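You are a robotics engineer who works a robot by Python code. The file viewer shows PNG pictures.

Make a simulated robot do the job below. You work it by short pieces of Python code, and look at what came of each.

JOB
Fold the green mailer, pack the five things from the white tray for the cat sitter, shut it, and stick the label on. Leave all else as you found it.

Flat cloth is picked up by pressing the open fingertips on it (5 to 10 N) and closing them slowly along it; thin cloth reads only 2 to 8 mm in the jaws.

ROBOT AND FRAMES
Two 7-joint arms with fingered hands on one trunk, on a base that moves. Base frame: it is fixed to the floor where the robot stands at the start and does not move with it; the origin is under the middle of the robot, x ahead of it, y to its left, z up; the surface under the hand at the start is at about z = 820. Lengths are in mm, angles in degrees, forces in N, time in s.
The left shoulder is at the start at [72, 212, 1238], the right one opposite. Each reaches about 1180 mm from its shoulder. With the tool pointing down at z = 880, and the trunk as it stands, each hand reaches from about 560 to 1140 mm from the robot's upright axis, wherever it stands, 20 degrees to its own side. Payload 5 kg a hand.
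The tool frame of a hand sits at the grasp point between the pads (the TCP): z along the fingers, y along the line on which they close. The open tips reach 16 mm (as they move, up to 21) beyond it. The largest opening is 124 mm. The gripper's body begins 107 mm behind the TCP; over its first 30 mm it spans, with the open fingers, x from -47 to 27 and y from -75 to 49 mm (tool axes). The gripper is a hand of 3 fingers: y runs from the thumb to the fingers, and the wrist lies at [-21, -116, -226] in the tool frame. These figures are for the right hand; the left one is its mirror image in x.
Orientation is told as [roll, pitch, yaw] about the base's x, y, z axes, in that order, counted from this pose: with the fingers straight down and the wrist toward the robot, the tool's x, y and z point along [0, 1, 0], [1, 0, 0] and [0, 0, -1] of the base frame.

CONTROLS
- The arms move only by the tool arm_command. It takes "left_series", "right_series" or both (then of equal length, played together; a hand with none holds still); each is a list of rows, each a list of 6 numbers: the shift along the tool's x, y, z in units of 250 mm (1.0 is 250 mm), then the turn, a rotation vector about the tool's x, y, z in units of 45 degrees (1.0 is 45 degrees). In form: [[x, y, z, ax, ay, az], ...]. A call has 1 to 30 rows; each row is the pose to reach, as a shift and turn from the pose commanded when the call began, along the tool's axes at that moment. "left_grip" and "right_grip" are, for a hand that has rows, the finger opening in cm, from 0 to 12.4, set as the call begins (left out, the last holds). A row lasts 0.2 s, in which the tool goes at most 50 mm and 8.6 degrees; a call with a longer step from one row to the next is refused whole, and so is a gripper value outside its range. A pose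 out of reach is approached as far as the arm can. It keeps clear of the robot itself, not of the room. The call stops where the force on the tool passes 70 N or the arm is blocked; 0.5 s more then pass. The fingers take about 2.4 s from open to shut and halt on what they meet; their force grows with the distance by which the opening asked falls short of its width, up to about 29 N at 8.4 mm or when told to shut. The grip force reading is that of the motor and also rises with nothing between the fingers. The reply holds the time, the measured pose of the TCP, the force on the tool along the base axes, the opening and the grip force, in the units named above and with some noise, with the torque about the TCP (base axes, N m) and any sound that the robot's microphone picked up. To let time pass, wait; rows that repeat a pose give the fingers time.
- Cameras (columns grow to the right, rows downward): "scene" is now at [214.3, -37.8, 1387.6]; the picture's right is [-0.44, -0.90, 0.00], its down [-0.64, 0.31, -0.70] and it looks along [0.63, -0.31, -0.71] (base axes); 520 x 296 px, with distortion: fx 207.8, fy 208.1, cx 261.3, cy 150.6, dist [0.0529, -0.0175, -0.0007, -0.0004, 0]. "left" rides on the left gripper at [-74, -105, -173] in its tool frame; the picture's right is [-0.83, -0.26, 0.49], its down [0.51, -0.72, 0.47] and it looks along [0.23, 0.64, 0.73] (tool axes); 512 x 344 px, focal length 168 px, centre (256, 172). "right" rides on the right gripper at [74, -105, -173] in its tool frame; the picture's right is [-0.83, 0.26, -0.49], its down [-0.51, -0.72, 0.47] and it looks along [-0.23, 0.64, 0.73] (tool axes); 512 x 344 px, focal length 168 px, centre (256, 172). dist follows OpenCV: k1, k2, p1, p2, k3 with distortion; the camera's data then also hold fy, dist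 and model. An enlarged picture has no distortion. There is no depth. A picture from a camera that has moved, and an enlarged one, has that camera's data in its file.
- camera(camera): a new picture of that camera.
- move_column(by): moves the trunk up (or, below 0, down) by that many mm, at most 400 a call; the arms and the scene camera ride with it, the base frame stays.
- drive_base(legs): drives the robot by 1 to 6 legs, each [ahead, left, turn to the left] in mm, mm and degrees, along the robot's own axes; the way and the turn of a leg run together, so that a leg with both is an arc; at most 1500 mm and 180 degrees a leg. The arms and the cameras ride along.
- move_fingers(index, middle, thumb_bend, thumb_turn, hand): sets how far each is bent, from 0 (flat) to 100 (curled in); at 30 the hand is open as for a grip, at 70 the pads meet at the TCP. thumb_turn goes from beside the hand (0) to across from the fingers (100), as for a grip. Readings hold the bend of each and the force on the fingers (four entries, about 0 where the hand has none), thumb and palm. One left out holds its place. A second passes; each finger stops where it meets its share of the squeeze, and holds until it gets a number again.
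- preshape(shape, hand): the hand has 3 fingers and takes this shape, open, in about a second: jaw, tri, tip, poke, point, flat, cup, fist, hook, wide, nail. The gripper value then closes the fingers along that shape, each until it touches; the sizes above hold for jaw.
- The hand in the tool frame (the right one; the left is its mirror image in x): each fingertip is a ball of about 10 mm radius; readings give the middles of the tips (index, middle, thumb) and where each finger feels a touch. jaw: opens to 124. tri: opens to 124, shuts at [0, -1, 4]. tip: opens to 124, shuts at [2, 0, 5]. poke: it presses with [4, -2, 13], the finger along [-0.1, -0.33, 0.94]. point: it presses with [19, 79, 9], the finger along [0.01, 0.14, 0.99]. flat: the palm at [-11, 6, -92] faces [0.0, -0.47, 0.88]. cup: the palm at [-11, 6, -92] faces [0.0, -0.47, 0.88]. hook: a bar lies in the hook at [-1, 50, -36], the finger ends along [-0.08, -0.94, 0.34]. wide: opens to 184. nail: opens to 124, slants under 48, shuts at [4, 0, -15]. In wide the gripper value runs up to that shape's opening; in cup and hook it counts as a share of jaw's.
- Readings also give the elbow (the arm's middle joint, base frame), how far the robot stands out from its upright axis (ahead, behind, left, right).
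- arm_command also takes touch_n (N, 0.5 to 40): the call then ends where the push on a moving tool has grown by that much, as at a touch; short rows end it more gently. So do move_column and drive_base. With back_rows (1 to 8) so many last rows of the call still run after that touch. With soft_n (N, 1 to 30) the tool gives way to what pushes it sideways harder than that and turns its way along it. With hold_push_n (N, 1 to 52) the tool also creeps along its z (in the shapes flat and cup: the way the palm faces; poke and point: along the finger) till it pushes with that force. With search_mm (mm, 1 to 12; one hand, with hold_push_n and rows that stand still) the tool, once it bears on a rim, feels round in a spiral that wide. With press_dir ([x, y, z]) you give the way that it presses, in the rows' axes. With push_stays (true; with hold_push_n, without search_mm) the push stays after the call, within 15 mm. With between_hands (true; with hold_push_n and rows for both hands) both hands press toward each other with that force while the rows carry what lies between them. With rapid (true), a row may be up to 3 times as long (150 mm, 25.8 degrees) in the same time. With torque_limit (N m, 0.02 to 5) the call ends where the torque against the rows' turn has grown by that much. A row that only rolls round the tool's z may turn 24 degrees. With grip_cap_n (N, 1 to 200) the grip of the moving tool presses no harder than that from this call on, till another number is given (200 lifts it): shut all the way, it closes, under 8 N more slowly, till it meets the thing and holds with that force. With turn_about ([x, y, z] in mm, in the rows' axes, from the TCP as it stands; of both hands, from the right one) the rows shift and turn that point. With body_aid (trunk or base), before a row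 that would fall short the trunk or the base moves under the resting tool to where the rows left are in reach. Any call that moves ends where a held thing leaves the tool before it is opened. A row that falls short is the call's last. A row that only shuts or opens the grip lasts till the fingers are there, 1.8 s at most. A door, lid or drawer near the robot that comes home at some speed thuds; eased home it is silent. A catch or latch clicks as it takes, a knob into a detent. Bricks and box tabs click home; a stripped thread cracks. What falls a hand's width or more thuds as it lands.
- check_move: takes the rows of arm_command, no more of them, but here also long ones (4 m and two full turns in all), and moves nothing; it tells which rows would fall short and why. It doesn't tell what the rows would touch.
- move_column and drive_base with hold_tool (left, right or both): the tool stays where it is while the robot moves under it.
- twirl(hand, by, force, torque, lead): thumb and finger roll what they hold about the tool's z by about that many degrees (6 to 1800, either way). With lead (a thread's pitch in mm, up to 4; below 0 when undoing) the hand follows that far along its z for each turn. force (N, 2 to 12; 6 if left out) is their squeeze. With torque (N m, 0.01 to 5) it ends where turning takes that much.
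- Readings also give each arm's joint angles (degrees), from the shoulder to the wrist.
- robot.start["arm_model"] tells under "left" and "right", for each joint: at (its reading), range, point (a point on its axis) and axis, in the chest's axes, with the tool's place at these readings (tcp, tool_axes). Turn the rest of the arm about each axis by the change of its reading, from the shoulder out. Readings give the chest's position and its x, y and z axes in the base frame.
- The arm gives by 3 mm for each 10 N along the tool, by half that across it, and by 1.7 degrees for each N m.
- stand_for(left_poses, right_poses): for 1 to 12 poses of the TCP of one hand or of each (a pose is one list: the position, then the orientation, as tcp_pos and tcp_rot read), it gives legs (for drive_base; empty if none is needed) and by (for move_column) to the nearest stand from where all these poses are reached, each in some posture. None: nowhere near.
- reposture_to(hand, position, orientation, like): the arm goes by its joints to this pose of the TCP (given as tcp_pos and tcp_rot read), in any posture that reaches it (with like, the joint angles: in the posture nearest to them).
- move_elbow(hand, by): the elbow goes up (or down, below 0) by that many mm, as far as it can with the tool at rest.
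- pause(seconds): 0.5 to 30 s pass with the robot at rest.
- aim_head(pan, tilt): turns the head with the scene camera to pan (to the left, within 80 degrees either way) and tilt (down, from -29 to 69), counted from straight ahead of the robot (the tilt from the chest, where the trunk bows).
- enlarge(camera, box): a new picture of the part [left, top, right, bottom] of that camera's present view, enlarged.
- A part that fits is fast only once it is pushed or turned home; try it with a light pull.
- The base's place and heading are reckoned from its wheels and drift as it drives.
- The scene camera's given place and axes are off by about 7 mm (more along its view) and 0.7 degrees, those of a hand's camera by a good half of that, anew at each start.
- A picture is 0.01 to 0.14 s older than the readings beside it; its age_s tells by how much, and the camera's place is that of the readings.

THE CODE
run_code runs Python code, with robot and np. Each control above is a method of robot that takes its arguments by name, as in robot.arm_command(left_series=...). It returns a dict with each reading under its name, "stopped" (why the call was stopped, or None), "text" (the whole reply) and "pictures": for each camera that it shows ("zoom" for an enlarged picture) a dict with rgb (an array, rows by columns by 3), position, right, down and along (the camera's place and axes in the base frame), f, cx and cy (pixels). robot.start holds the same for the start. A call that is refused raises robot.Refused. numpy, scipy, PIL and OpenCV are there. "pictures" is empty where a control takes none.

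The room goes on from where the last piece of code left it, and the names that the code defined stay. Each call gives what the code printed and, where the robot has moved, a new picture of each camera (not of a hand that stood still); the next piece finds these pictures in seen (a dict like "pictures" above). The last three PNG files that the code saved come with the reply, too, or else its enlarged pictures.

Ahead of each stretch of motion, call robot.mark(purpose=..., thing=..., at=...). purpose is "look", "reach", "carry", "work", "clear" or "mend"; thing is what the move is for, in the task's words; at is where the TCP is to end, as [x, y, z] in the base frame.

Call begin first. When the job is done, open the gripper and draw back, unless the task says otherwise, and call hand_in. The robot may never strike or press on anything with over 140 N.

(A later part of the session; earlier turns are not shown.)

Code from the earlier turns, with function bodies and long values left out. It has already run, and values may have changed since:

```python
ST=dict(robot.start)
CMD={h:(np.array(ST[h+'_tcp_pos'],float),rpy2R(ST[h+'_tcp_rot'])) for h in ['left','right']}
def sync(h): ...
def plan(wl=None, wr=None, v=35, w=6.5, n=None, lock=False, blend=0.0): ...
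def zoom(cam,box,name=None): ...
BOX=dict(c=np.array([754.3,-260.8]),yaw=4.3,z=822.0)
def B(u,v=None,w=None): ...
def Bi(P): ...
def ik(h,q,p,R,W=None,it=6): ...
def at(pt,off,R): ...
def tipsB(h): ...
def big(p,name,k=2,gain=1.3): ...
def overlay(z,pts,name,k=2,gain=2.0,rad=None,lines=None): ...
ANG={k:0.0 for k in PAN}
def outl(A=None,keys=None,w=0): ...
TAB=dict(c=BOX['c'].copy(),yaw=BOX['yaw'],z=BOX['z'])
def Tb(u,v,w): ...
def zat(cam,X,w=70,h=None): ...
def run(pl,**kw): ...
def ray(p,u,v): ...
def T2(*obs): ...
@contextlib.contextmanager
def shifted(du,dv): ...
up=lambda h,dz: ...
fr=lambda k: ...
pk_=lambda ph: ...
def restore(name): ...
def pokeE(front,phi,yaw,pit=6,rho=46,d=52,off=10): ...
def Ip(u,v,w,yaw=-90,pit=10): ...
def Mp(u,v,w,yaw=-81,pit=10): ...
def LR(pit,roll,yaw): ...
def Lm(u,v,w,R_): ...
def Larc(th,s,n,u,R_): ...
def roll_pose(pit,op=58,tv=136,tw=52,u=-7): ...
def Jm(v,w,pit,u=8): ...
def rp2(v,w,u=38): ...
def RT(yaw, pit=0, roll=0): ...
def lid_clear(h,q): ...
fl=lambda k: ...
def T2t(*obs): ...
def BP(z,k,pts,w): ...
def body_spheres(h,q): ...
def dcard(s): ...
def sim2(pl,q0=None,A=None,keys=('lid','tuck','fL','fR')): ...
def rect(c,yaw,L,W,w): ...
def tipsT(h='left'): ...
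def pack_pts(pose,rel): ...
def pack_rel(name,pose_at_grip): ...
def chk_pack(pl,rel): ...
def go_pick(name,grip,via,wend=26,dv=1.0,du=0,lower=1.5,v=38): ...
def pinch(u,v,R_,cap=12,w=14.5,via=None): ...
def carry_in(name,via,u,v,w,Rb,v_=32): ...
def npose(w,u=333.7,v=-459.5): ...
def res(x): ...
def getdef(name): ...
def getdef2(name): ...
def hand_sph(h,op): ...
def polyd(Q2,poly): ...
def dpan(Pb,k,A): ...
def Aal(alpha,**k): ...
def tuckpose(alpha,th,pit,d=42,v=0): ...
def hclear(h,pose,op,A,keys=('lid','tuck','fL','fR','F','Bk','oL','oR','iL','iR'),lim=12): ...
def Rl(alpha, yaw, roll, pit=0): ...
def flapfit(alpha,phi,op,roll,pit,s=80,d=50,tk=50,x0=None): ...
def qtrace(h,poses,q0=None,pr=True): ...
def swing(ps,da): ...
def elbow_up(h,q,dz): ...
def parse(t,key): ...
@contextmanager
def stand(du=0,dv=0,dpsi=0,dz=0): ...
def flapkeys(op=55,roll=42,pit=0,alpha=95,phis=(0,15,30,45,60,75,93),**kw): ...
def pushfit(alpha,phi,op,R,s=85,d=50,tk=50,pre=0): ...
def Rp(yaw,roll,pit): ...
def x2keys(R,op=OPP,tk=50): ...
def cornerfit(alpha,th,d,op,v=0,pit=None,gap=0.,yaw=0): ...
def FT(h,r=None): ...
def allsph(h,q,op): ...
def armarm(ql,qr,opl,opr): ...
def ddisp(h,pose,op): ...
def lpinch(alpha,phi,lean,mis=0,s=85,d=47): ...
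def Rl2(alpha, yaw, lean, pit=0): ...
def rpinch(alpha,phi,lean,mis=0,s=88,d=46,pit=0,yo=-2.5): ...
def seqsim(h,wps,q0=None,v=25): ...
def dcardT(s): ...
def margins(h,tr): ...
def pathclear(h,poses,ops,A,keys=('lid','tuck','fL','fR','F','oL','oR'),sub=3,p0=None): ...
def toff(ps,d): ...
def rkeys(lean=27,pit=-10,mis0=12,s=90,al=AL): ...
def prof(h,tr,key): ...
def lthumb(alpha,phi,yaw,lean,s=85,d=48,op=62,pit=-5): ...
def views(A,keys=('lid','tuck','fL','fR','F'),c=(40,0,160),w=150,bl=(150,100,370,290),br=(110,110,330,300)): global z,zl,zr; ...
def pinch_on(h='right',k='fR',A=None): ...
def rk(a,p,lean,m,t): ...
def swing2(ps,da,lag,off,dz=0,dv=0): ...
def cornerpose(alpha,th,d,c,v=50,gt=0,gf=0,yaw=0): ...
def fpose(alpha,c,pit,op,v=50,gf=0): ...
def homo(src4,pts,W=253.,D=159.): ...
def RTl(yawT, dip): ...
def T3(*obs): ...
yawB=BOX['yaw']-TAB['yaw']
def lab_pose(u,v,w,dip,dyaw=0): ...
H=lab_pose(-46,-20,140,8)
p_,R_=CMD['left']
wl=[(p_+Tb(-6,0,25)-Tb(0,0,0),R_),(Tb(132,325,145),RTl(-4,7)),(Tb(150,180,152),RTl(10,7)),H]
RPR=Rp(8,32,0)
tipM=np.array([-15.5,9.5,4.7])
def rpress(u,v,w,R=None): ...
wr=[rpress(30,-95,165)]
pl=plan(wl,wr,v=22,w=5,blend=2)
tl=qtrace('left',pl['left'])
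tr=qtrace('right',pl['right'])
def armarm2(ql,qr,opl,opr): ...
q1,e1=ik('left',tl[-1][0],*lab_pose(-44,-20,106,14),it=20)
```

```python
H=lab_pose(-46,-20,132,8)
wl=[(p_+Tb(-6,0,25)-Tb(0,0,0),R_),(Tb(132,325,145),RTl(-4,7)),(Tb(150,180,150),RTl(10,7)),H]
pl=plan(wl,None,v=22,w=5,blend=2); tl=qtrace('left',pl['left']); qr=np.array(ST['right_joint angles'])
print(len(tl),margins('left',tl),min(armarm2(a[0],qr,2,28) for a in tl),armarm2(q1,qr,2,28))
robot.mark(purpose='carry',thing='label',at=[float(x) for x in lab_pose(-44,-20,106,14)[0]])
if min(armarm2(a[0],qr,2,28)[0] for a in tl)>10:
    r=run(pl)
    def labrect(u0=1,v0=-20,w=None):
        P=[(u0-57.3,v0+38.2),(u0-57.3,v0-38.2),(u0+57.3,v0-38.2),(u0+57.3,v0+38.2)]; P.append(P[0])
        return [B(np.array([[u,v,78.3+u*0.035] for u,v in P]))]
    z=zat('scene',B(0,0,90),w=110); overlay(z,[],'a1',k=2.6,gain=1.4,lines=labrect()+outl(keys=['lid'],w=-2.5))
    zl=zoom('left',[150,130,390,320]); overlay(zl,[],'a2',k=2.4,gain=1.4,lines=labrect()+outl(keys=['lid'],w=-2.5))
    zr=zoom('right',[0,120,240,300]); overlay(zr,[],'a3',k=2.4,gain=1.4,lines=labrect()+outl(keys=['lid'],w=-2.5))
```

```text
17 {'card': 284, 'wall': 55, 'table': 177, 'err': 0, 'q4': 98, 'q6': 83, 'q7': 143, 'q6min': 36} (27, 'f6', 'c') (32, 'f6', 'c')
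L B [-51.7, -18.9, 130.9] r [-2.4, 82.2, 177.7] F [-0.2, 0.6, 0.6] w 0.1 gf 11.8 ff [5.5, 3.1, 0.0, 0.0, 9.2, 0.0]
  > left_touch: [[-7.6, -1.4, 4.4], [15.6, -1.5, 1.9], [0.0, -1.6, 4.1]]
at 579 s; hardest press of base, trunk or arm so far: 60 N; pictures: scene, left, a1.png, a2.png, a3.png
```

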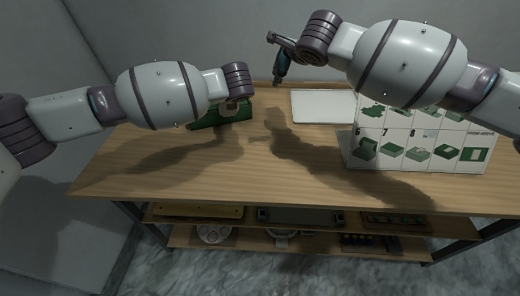

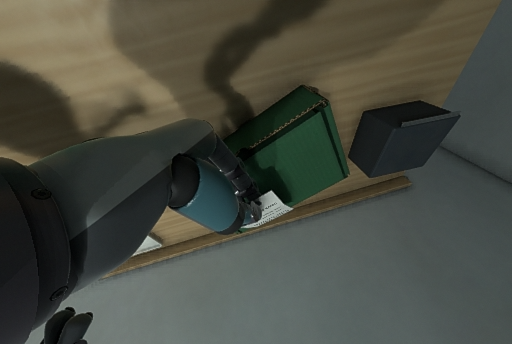

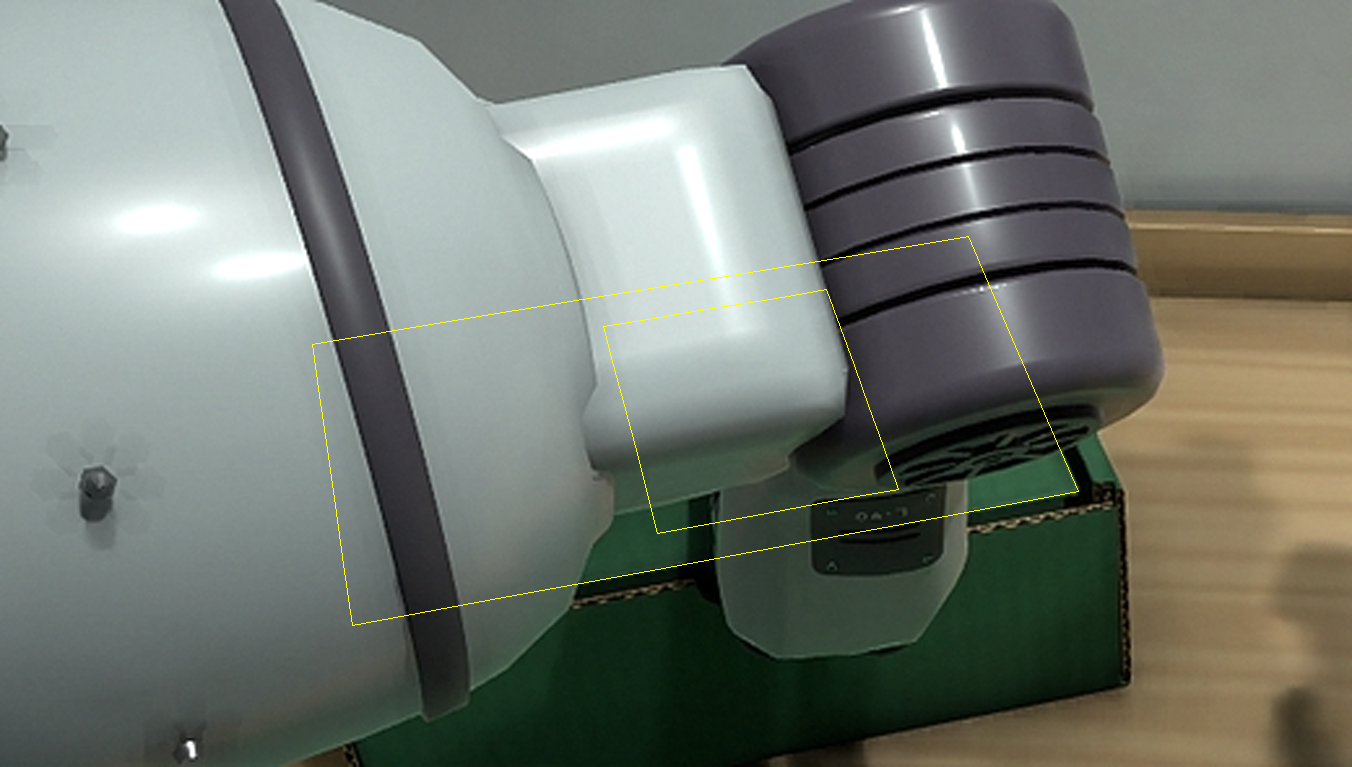

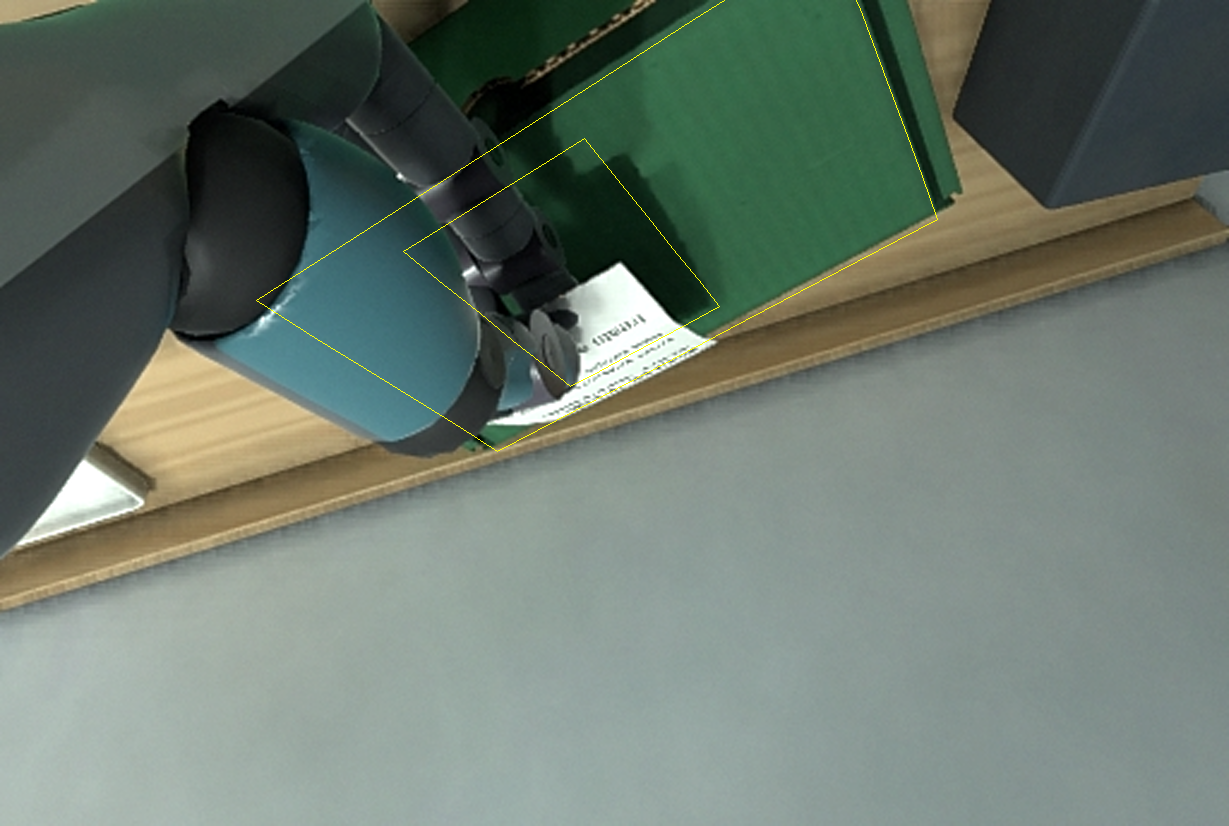

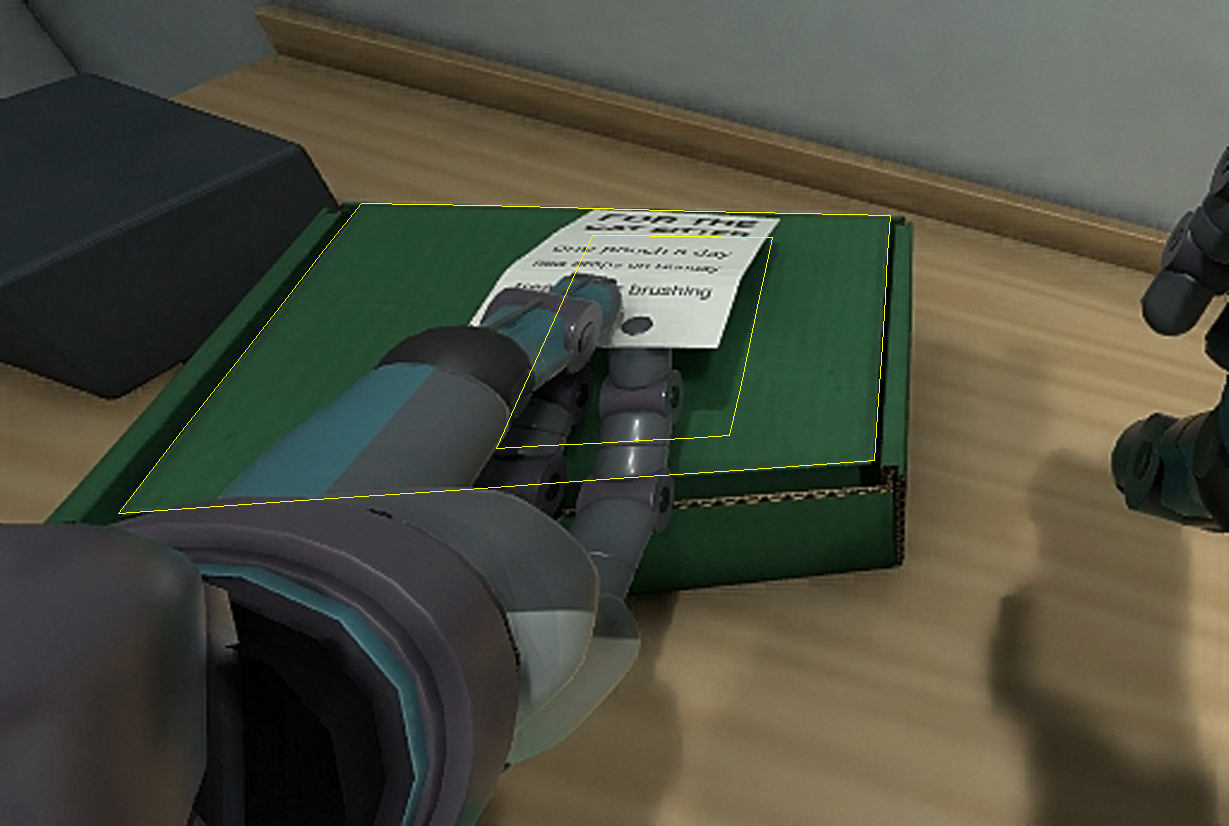

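```python
zl=zoom('left',[225,180,305,235]); big(zl,'a2',2.4,1.1)
zr=zoom('right',[90,155,180,215]); big(zr,'a3',2.4,1.2)
```

```text
at 579 s; hardest press of base, trunk or arm so far: 60 N; pictures: a2.png, a3.png
```

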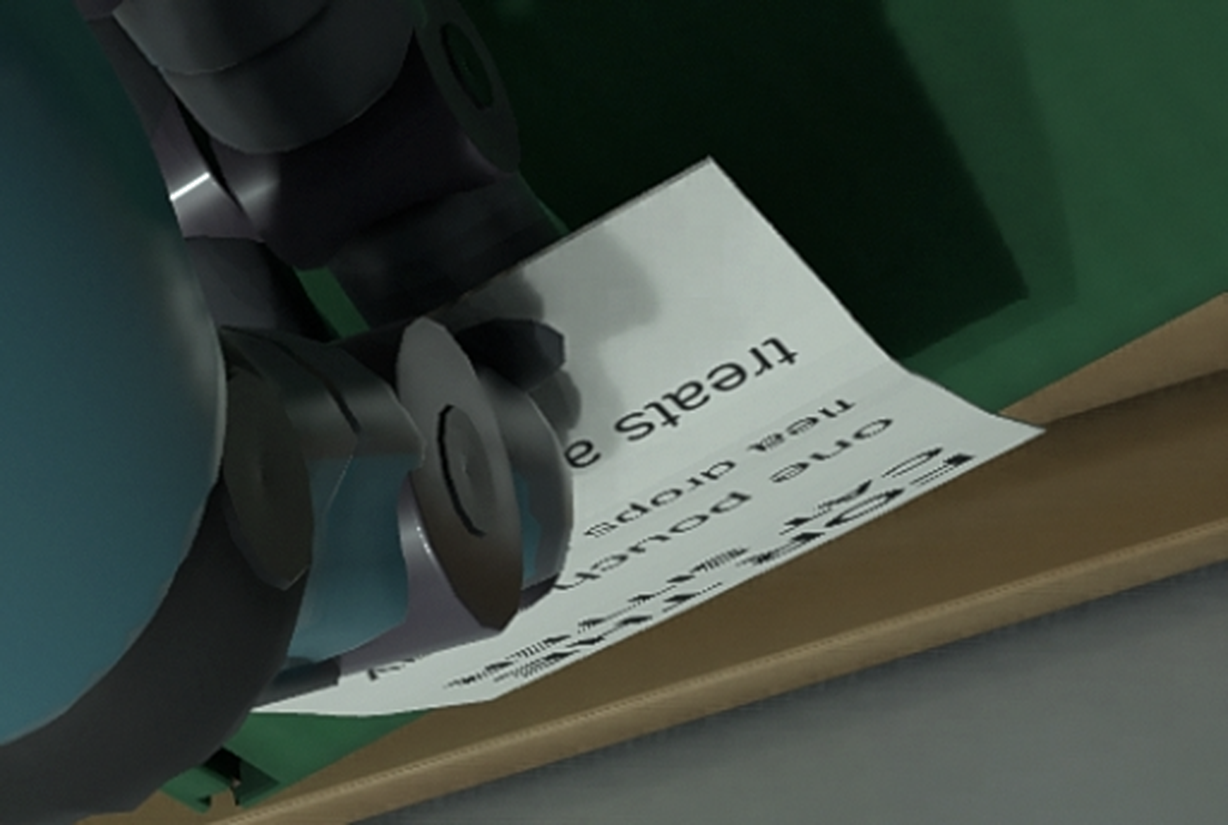

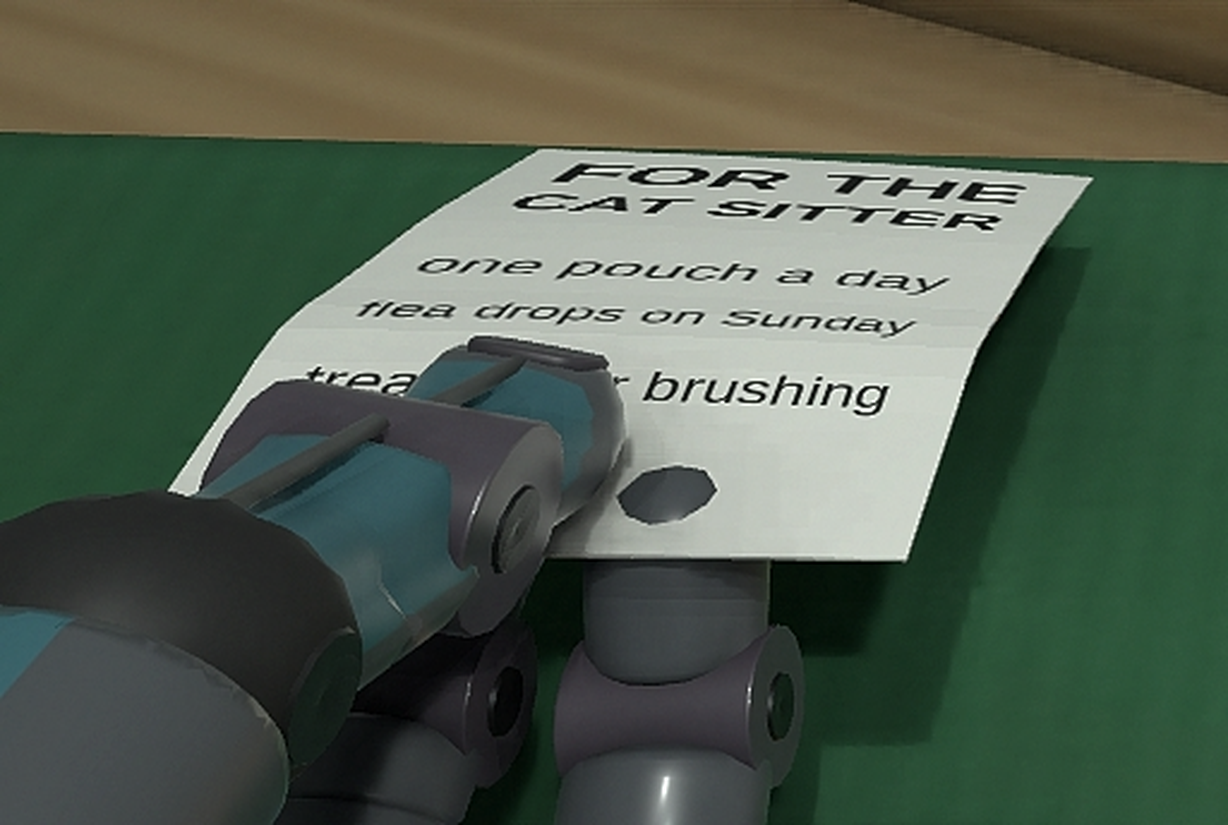

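```python
print('BL',T2((zl,2.4,1046,430),(zr,2.4,538,150)))
print('BR',T2((zl,2.4,494,698),(zr,2.4,1093,178)))
print('t',T2((zl,2.4,795,357),(zr,2.4,310,378)))
def onw(z_,k,x,y,w):
    d=ray(z_,(x-k/2)/k,(y-k/2)/k); t=(BOX['z']+w-z_['position'][2])/d[2]; return Bi(z_['position']+t*d).round(1)
for w in (131,133,135): print(w,'FL',onw(zl,2.4,710,157,w),'FR',onw(zr,2.4,906,562,w),'front mid',onw(zl,2.4,470,292,w),onw(zr,2.4,555,557,w))
print(tipsB('left'))
```

```text
BL ([53.9, 12.2, 98.7], [0.4, 0.4])
BR ([52.1, -64.4, 97.0], [0.3, 0.3])
t ([-25.0, 7.7, 129.2], [0.1, 0.1])
131 FL [-56.4  15.2 131. ] FR [-58.  -61.9 131. ] front mid [-56.6  -7.7 131. ] [-55.9 -25.9 131. ]
133 FL [-58.7  15.9 133. ] FR [-59.8 -62.5 133. ] front mid [-59.   -6.7 133. ] [-57.7 -26.8 133. ]
135 FL [-61.   16.5 135. ] FR [-61.5 -63.1 135. ] front mid [-61.3  -5.7 135. ] [-59.4 -27.7 135. ]
[[-48.  -10.7 125.4]
 [-48.7 -34.4 123.7]
 [-46.9 -19.1 140.1]]
at 579 s; hardest press of base, trunk or arm so far: 60 N; pictures: none, as the robot has not moved
```

```python
sync('left')
P1=lab_pose(-41,-16.2,126,9,1.3); P2=lab_pose(-40.5,-16.2,104,17,1.3)
print(hclear('left',P2,0,ANG,keys=('lid','F'),lim=25),hclear('left',(P2[0]+[0,0,7],P2[1]),14,ANG,keys=('lid','F'),lim=25))
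pl=plan([P1,P2],None,v=4.5,w=3); tl=qtrace('left',pl['left']); print(min(armarm2(a[0],qr,2,28) for a in tl))
r=run(pl,touch_n=4)
zl=zoom('left',[195,150,345,260]); overlay(zl,[],'a2',k=2.4,gain=1.2,lines=labrect())
zr=zoom('right',[70,155,190,240]); overlay(zr,[],'a3',k=2.4,gain=1.2,lines=labrect())
```

```text
{'lid': {'i0': 9.6, 'i': 4.9, 'm0': 9.6, 'm': 4.9}, 'F': {'i': 3.3, 'm': 3.4}} {'lid': {'i0': 10.0, 'i': 5.3, 'm0': 10.0, 'm': 5.3}, 'F': {'i': 3.4, 'm': 3.5}}
(31, 'f6', 'c')
STOPPED: stopped in row 5 (left hand): the force on the tool changed by as much as was asked; the commanded pose now lies on the row's line, as far along as the tool got
L B [-44.7, -14.1, 124.4] r [1.9, 79.4, -177.0] F [-0.1, -0.4, 0.6] w 0.1 gf 11.9 ff [5.7, 4.0, 0.1, 0.1, 9.5, 0.1]
  > left_touch: [[-8.2, -1.6, 3.8], [14.8, -1.8, 3.3], [0.8, -2.0, 3.8]]
at 580 s; hardest press of base, trunk or arm so far: 60 N; pictures: scene, left, a2.png, a3.png
```

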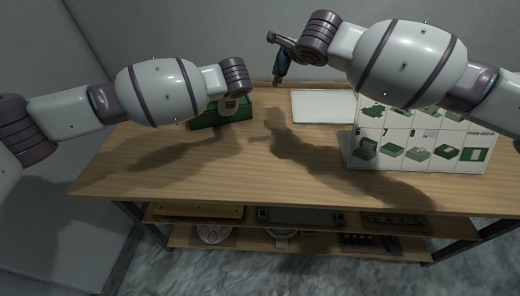

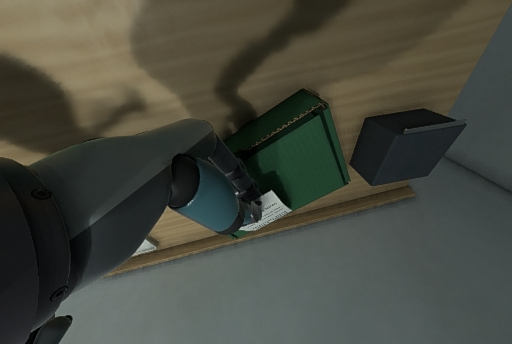

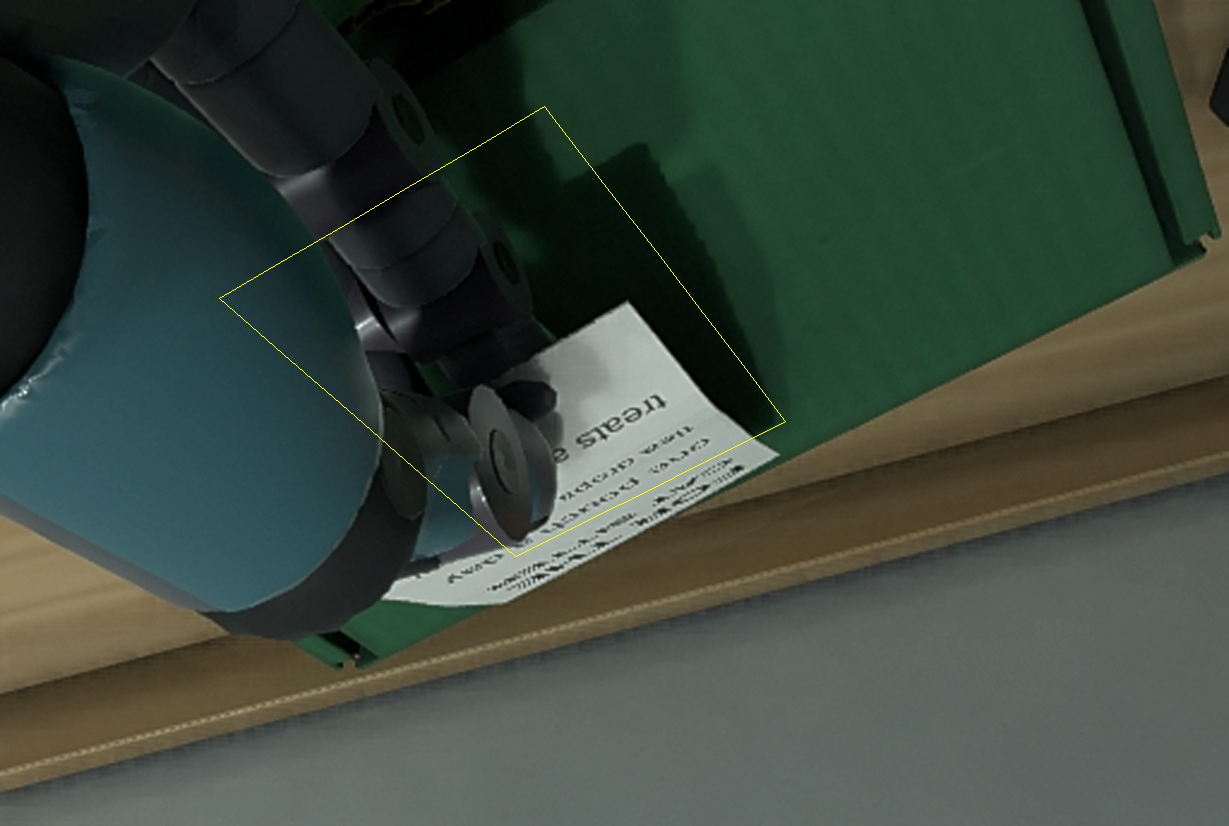

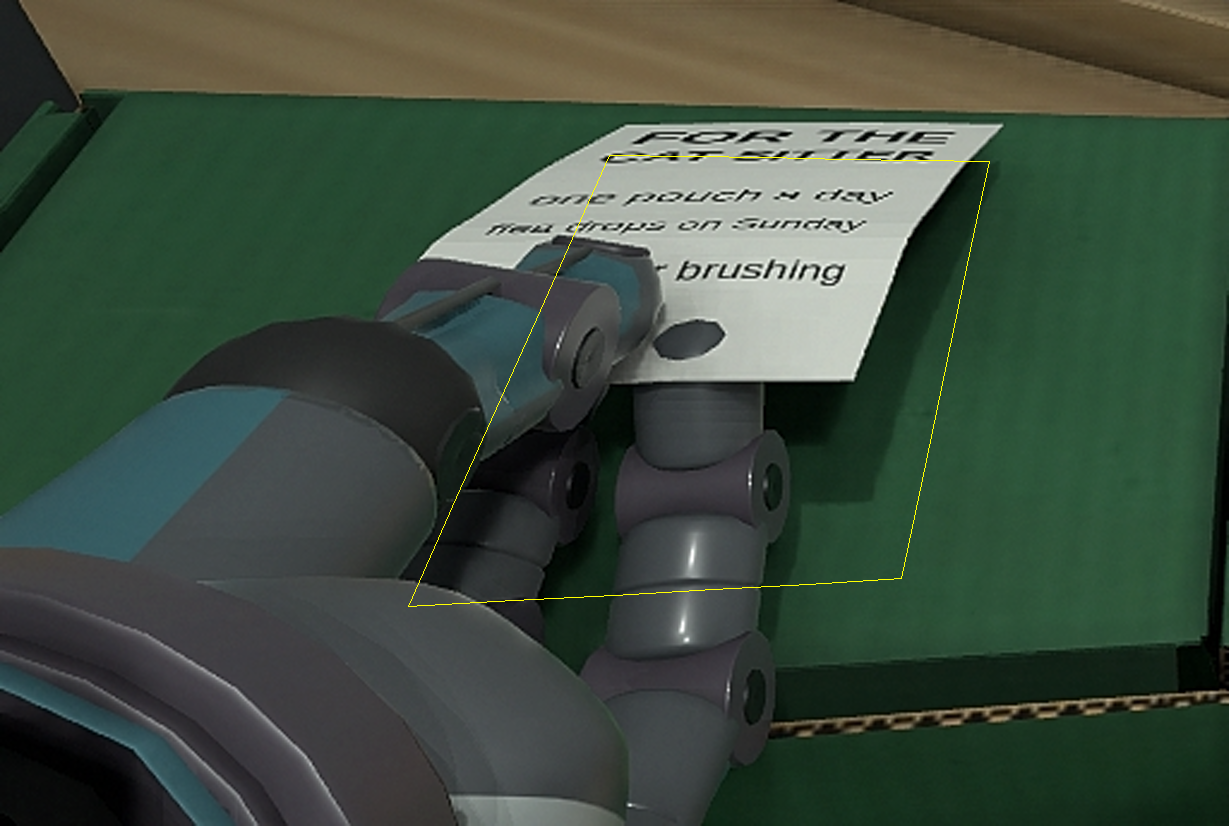

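```python
print('BL',T2((zl,2.4,779,455),(zr,2.4,624,125)))
print('BR',T2((zl,2.4,507,603),(zr,2.4,1003,125)))
print('FL',onw(zl,2.4,628,301,126.5),'FR',onw(zr,2.4,854,381,126.5))
```

```text
BL ([58.8, 13.7, 88.3], [0.6, 0.6])
BR ([57.4, -62.4, 92.2], [0.3, 0.3])
FL [-53.   20.6 126.5] FR [-50.6 -56.6 126.5]
at 580 s; hardest press of base, trunk or arm so far: 60 N; pictures: none, as the robot has not moved
```

```python
sync('left')
P2=lab_pose(-41,-15.8,104.5,17,2.0)
pl=plan([P2],None,v=4,w=2.5)
r=run(pl)
zl=zoom('left',[195,150,345,260]); overlay(zl,[],'a2',k=2.4,gain=1.2,lines=labrect())
zr=zoom('right',[70,155,190,240]); overlay(zr,[],'a3',k=2.4,gain=1.2,lines=labrect())
```

```text
!! off left 10.0 1.2
L B [-46.2, -14.9, 114.2] r [1.8, 72.0, -176.5] F [-1.8, 2.9, 22.7] w 0.1 gf 11.9 ff [6.8, 29.6, 0.1, 0.0, 12.7, 0.0]
  > left_touch: [[-7.6, -0.5, 4.3], [16.3, 50.2, -30.3], [1.8, -4.0, 3.8]]
at 582 s; hardest press of base, trunk or arm so far: 60 N; pictures: scene, left, a2.png, a3.png
```

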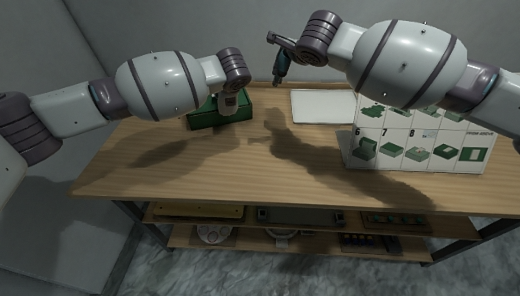

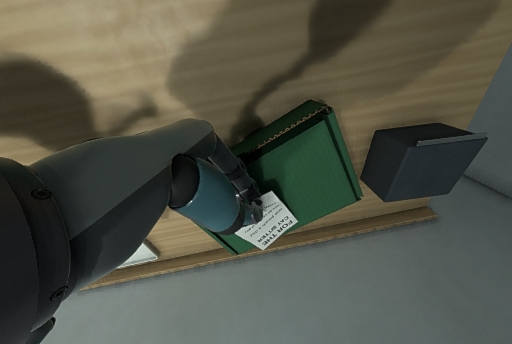

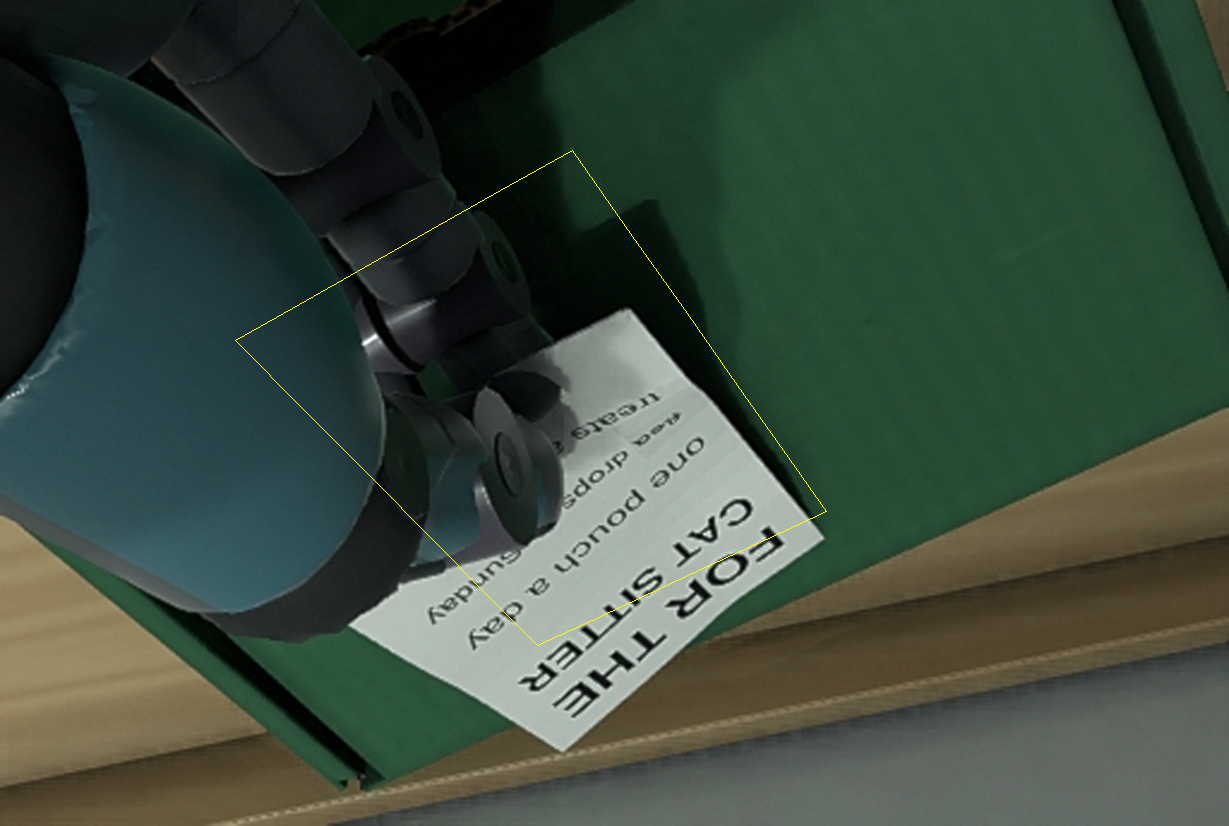

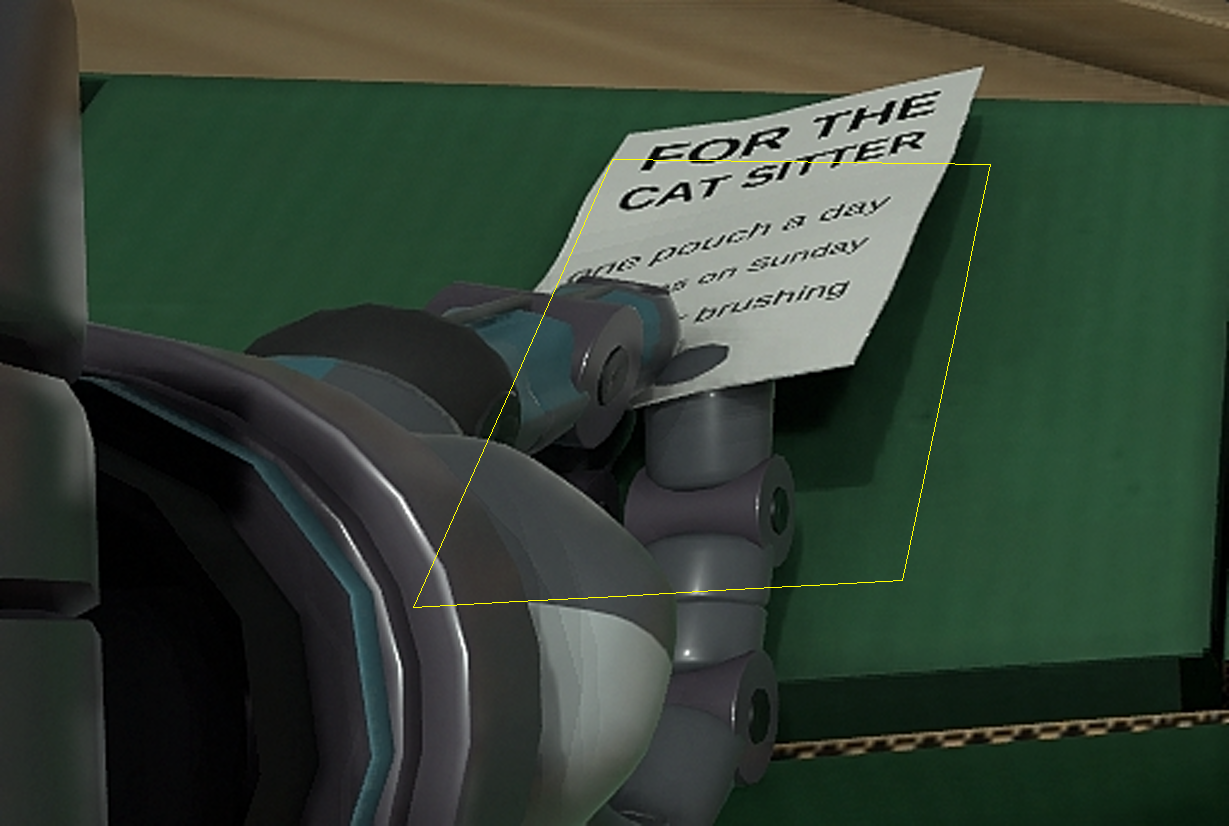

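```python
print('BL',T2((zl,2.4,822,538),(zr,2.4,627,134)),'BR',T2((zl,2.4,565,751),(zr,2.4,984,67)),ST['left_fingertips'])
CMD['left']=P2
ps=[lab_pose(-41.5,-15.8,112,18,2),lab_pose(-42.5,-15.8,117,20,2),lab_pose(-43.5,-15.8,117,23,2),lab_pose(-44,-15.8,115,27,2),lab_pose(-44.5,-15.8,112,30,2),lab_pose(-44.5,-15.8,110,32,2)]
tl=qtrace('left',ps); print(margins('left',tl),min(armarm2(a[0],qr,2,28) for a in tl))
for p in ps: print(Bi(p[0]+p[1]@[15,50,-30]).round(0),end=' ')
robot.mark(purpose='mend',thing='label',at=[float(x) for x in ps[-1][0]])
r=run({'left':ps}); print(r['left_fingertips'])
zl=zoom('left',[195,150,345,260]); overlay(zl,[],'a2',k=2.4,gain=1.2,lines=labrect())
zr=zoom('right',[70,155,190,240]); overlay(zr,[],'a3',k=2.4,gain=1.2,lines=labrect())
z=zat('scene',B(-20,0,70),w=110); overlay(z,[],'a1',k=2.6,gain=1.4,lines=labrect()+outl(keys=['lid','F'],w=-2.5))
```

```text
BL ([60.2, 14.8, 85.6], [0.6, 0.6]) BR ([65.5, -58.2, 104.1], [0.3, 0.3]) [[-8.2, 5.0, 4.5], [14.8, 0.1, 1.1], [-0.2, -11.1, 2.4]]
{'card': 289, 'wall': 255, 'table': 204, 'err': 0, 'q4': 87, 'q6': 87, 'q7': 106, 'q6min': 84} (17, 'f6', 'c')
[-89. -31.  74.] [-92. -31.  80.] [-94. -31.  83.] [-97. -31.  85.] [-99. -31.  84.] [-100.  -31.   84.] L B [-49.4, -15.8, 111.8] r [0.0, 58.3, -177.8] F [0.1, 0.1, 0.5] w 0.1 gf 12.3 ff [6.2, 3.6, 0.0, 0.1, 9.5, 0.0]
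  > left_touch: [[-7.9, -0.2, 3.9], [14.6, -3.3, 2.7], [1.0, -1.7, 4.4]]
[[-7.3, 4.6, 4.1], [15.0, 5.3, 3.8], [0.7, -10.0, 2.4]]
at 583 s; hardest press of base, trunk or arm so far: 60 N; pictures: scene, left, a2.png, a3.png, a1.png
```

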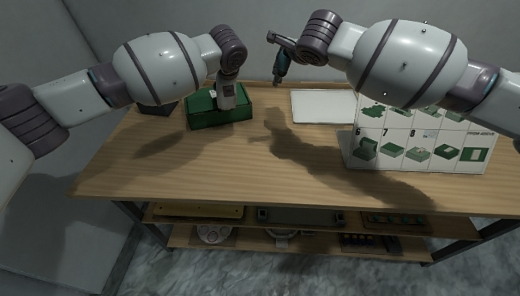

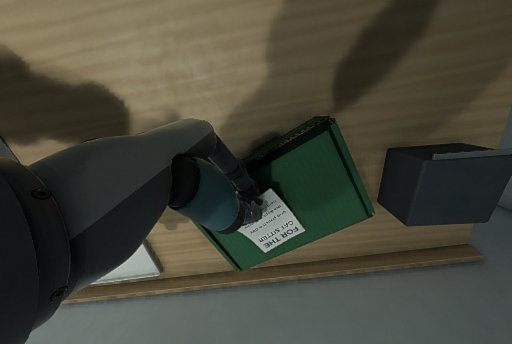

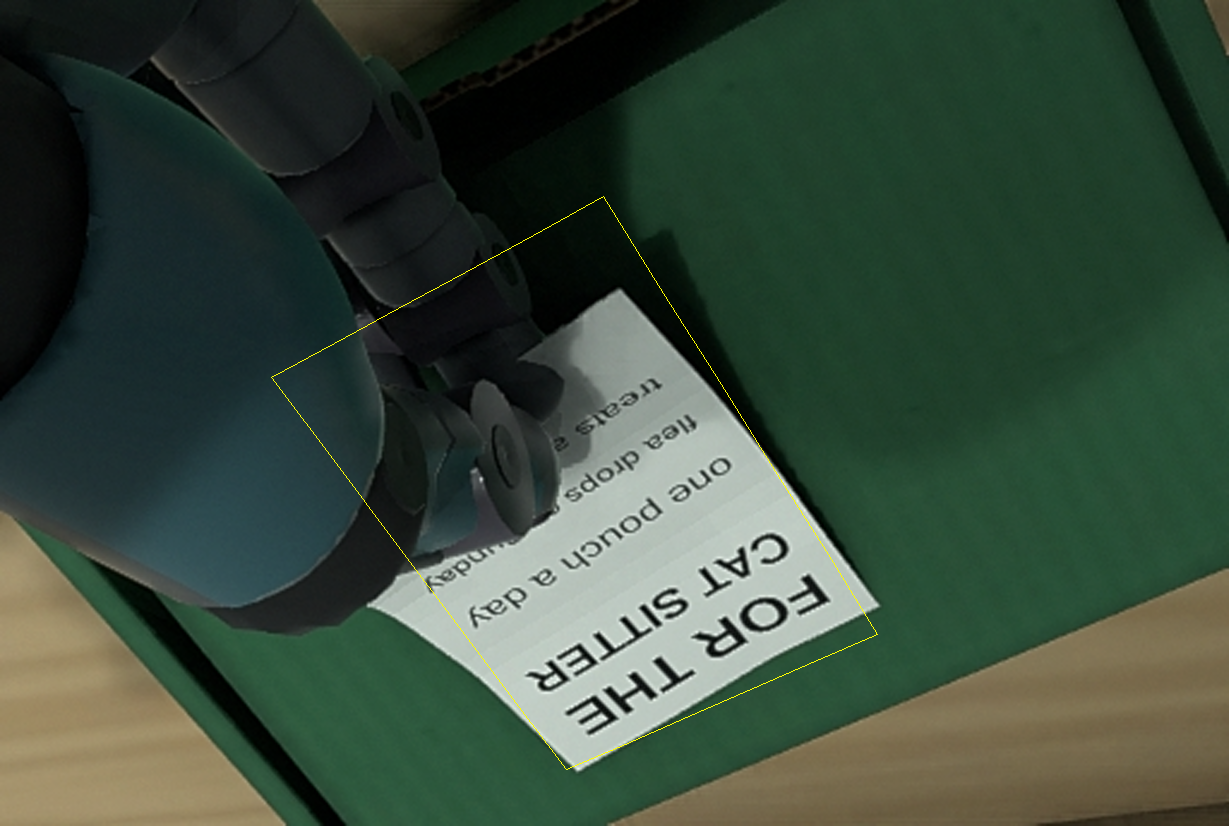

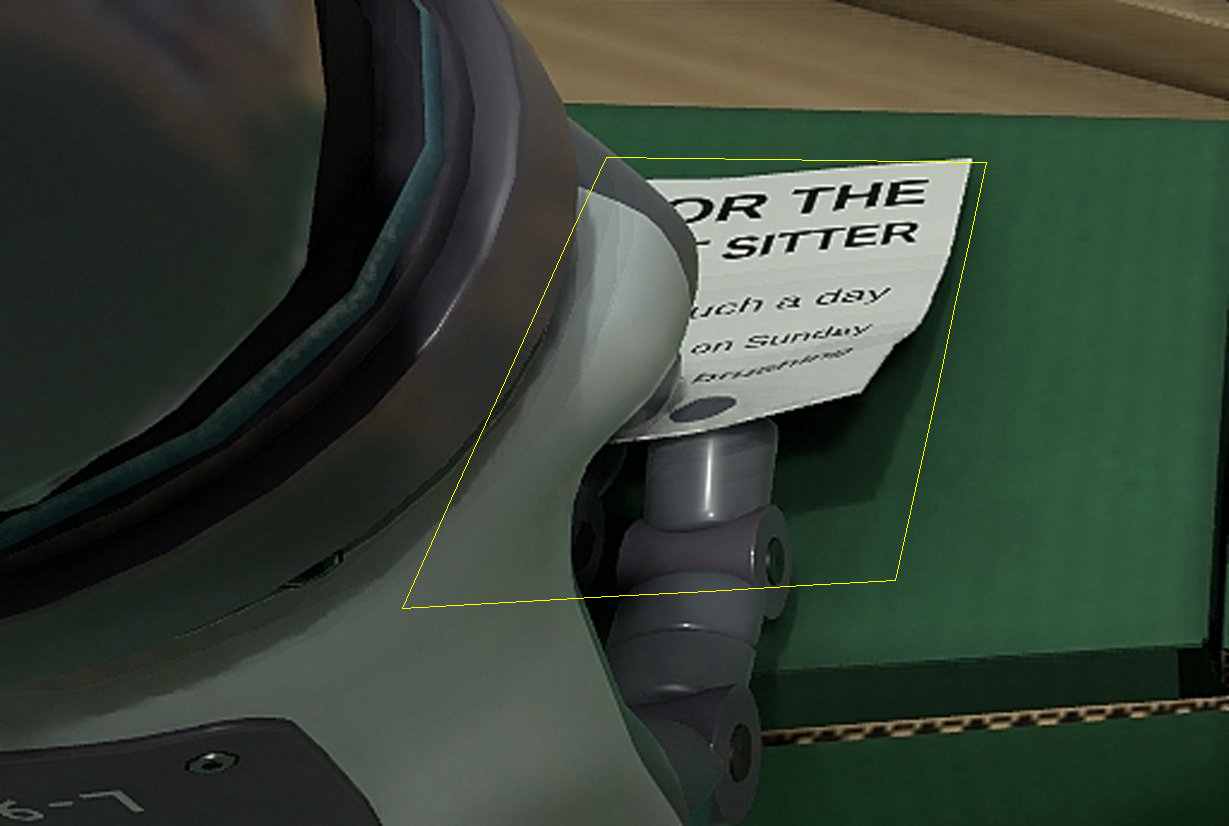

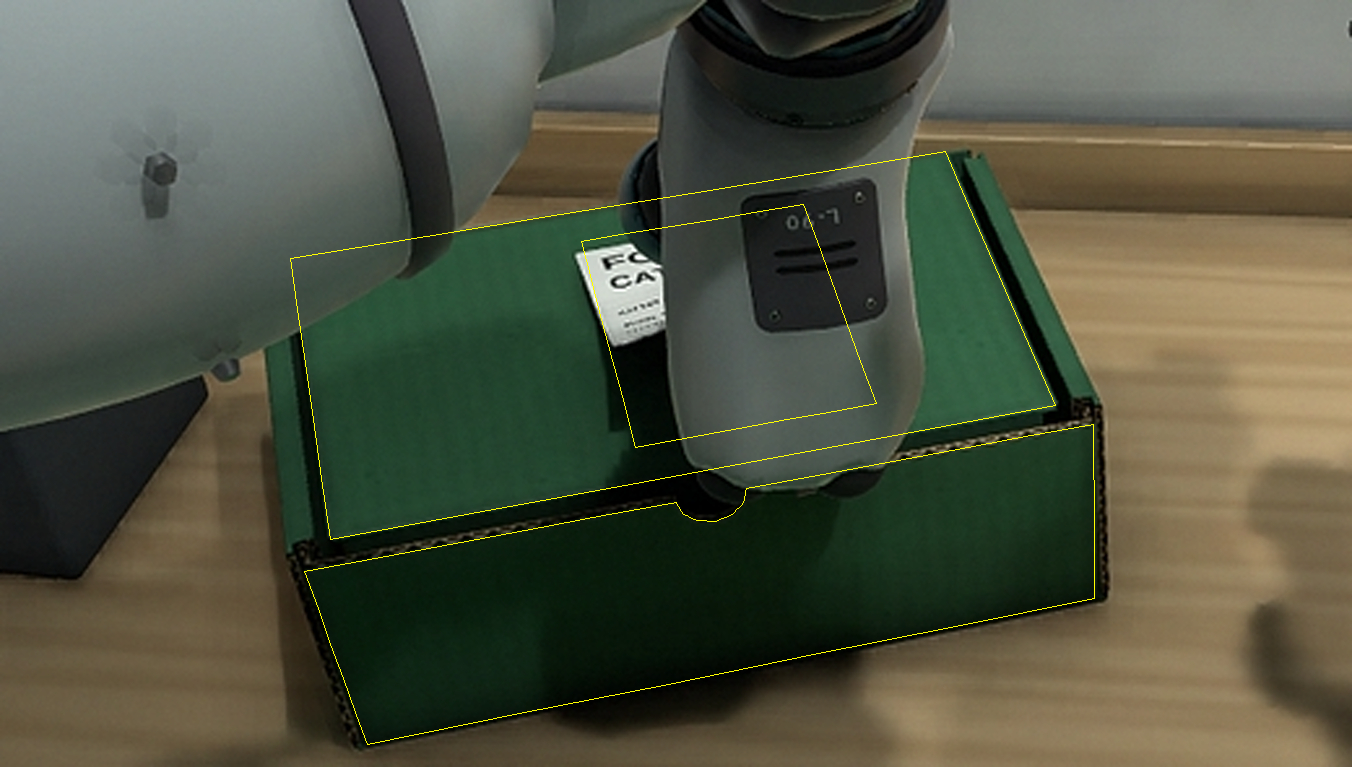

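```python
print('BL',T2((zl,2.4,879,605),(z,2.6,575,253)),onw(zl,2.4,879,605,81),'BR',T2((zl,2.4,577,771),(zr,2.4,972,158)))
sync('left'); p_,R_=CMD['left']; d_=B(5,-2.5,2)-B(0,0,0)
robot.mark(purpose='carry',thing='label',at=[float(x) for x in p_+d_])
r=run({'left':[(p_+d_*0.5,R_),(p_+d_,R_)]},quiet=True); print(r['left_wrist_force'],r['left_finger forces'])
P4=(p_+d_,R_); CMD['left']=P4
robot.mark(purpose='clear',thing='label',at=[float(x) for x in toff(P4,(0,-8,-45))[0]])
ps=[toff(P4,(0,-4,0)),toff(P4,(0,-7,0)),toff(P4,(0,-7,-3)),toff(P4,(0,-6,-9)),toff(P4,(0,-5,-16)),toff(P4,(0,-5,-24)),toff(P4,(0,-6,-34)),toff(P4,(0,-8,-45))]
tl=qtrace('left',ps); print(min(armarm2(a[0],qr,14,28) for a in tl))
r=run({'left':ps},left_grip=1.6,goon=True)
zl=zoom('left',[195,150,345,260]); overlay(zl,[],'a2',k=2.4,gain=1.2,lines=labrect())
zr=zoom('right',[70,155,190,240]); overlay(zr,[],'a3',k=2.4,gain=1.2,lines=labrect())
```

```text
BL ([51.6, 21.5, 80.4], [0.3, 0.3]) [50.9 21.8 81. ] BR ([58.2, -55.3, 81.9], [0.1, 0.1])
[0.4, 0.1, 0.0] [6.2, 4.3, 0.1, 0.1, 10.5, 0.0]
(-3, 'f6', 'c')
L B [-77.3, -18.7, 141.5] r [-0.1, 58.4, -177.8] F [0.1, 0.4, -0.8] w 17.3 gf 0.0 ff [1.0, 0.0, 0.0, 0.0, 0.0, 0.0]
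  > left_touch: [[-9.0, 13.1, 4.8], -, -]
at 586 s; hardest press of base, trunk or arm so far: 60 N; pictures: scene, left, a2.png, a3.png
```

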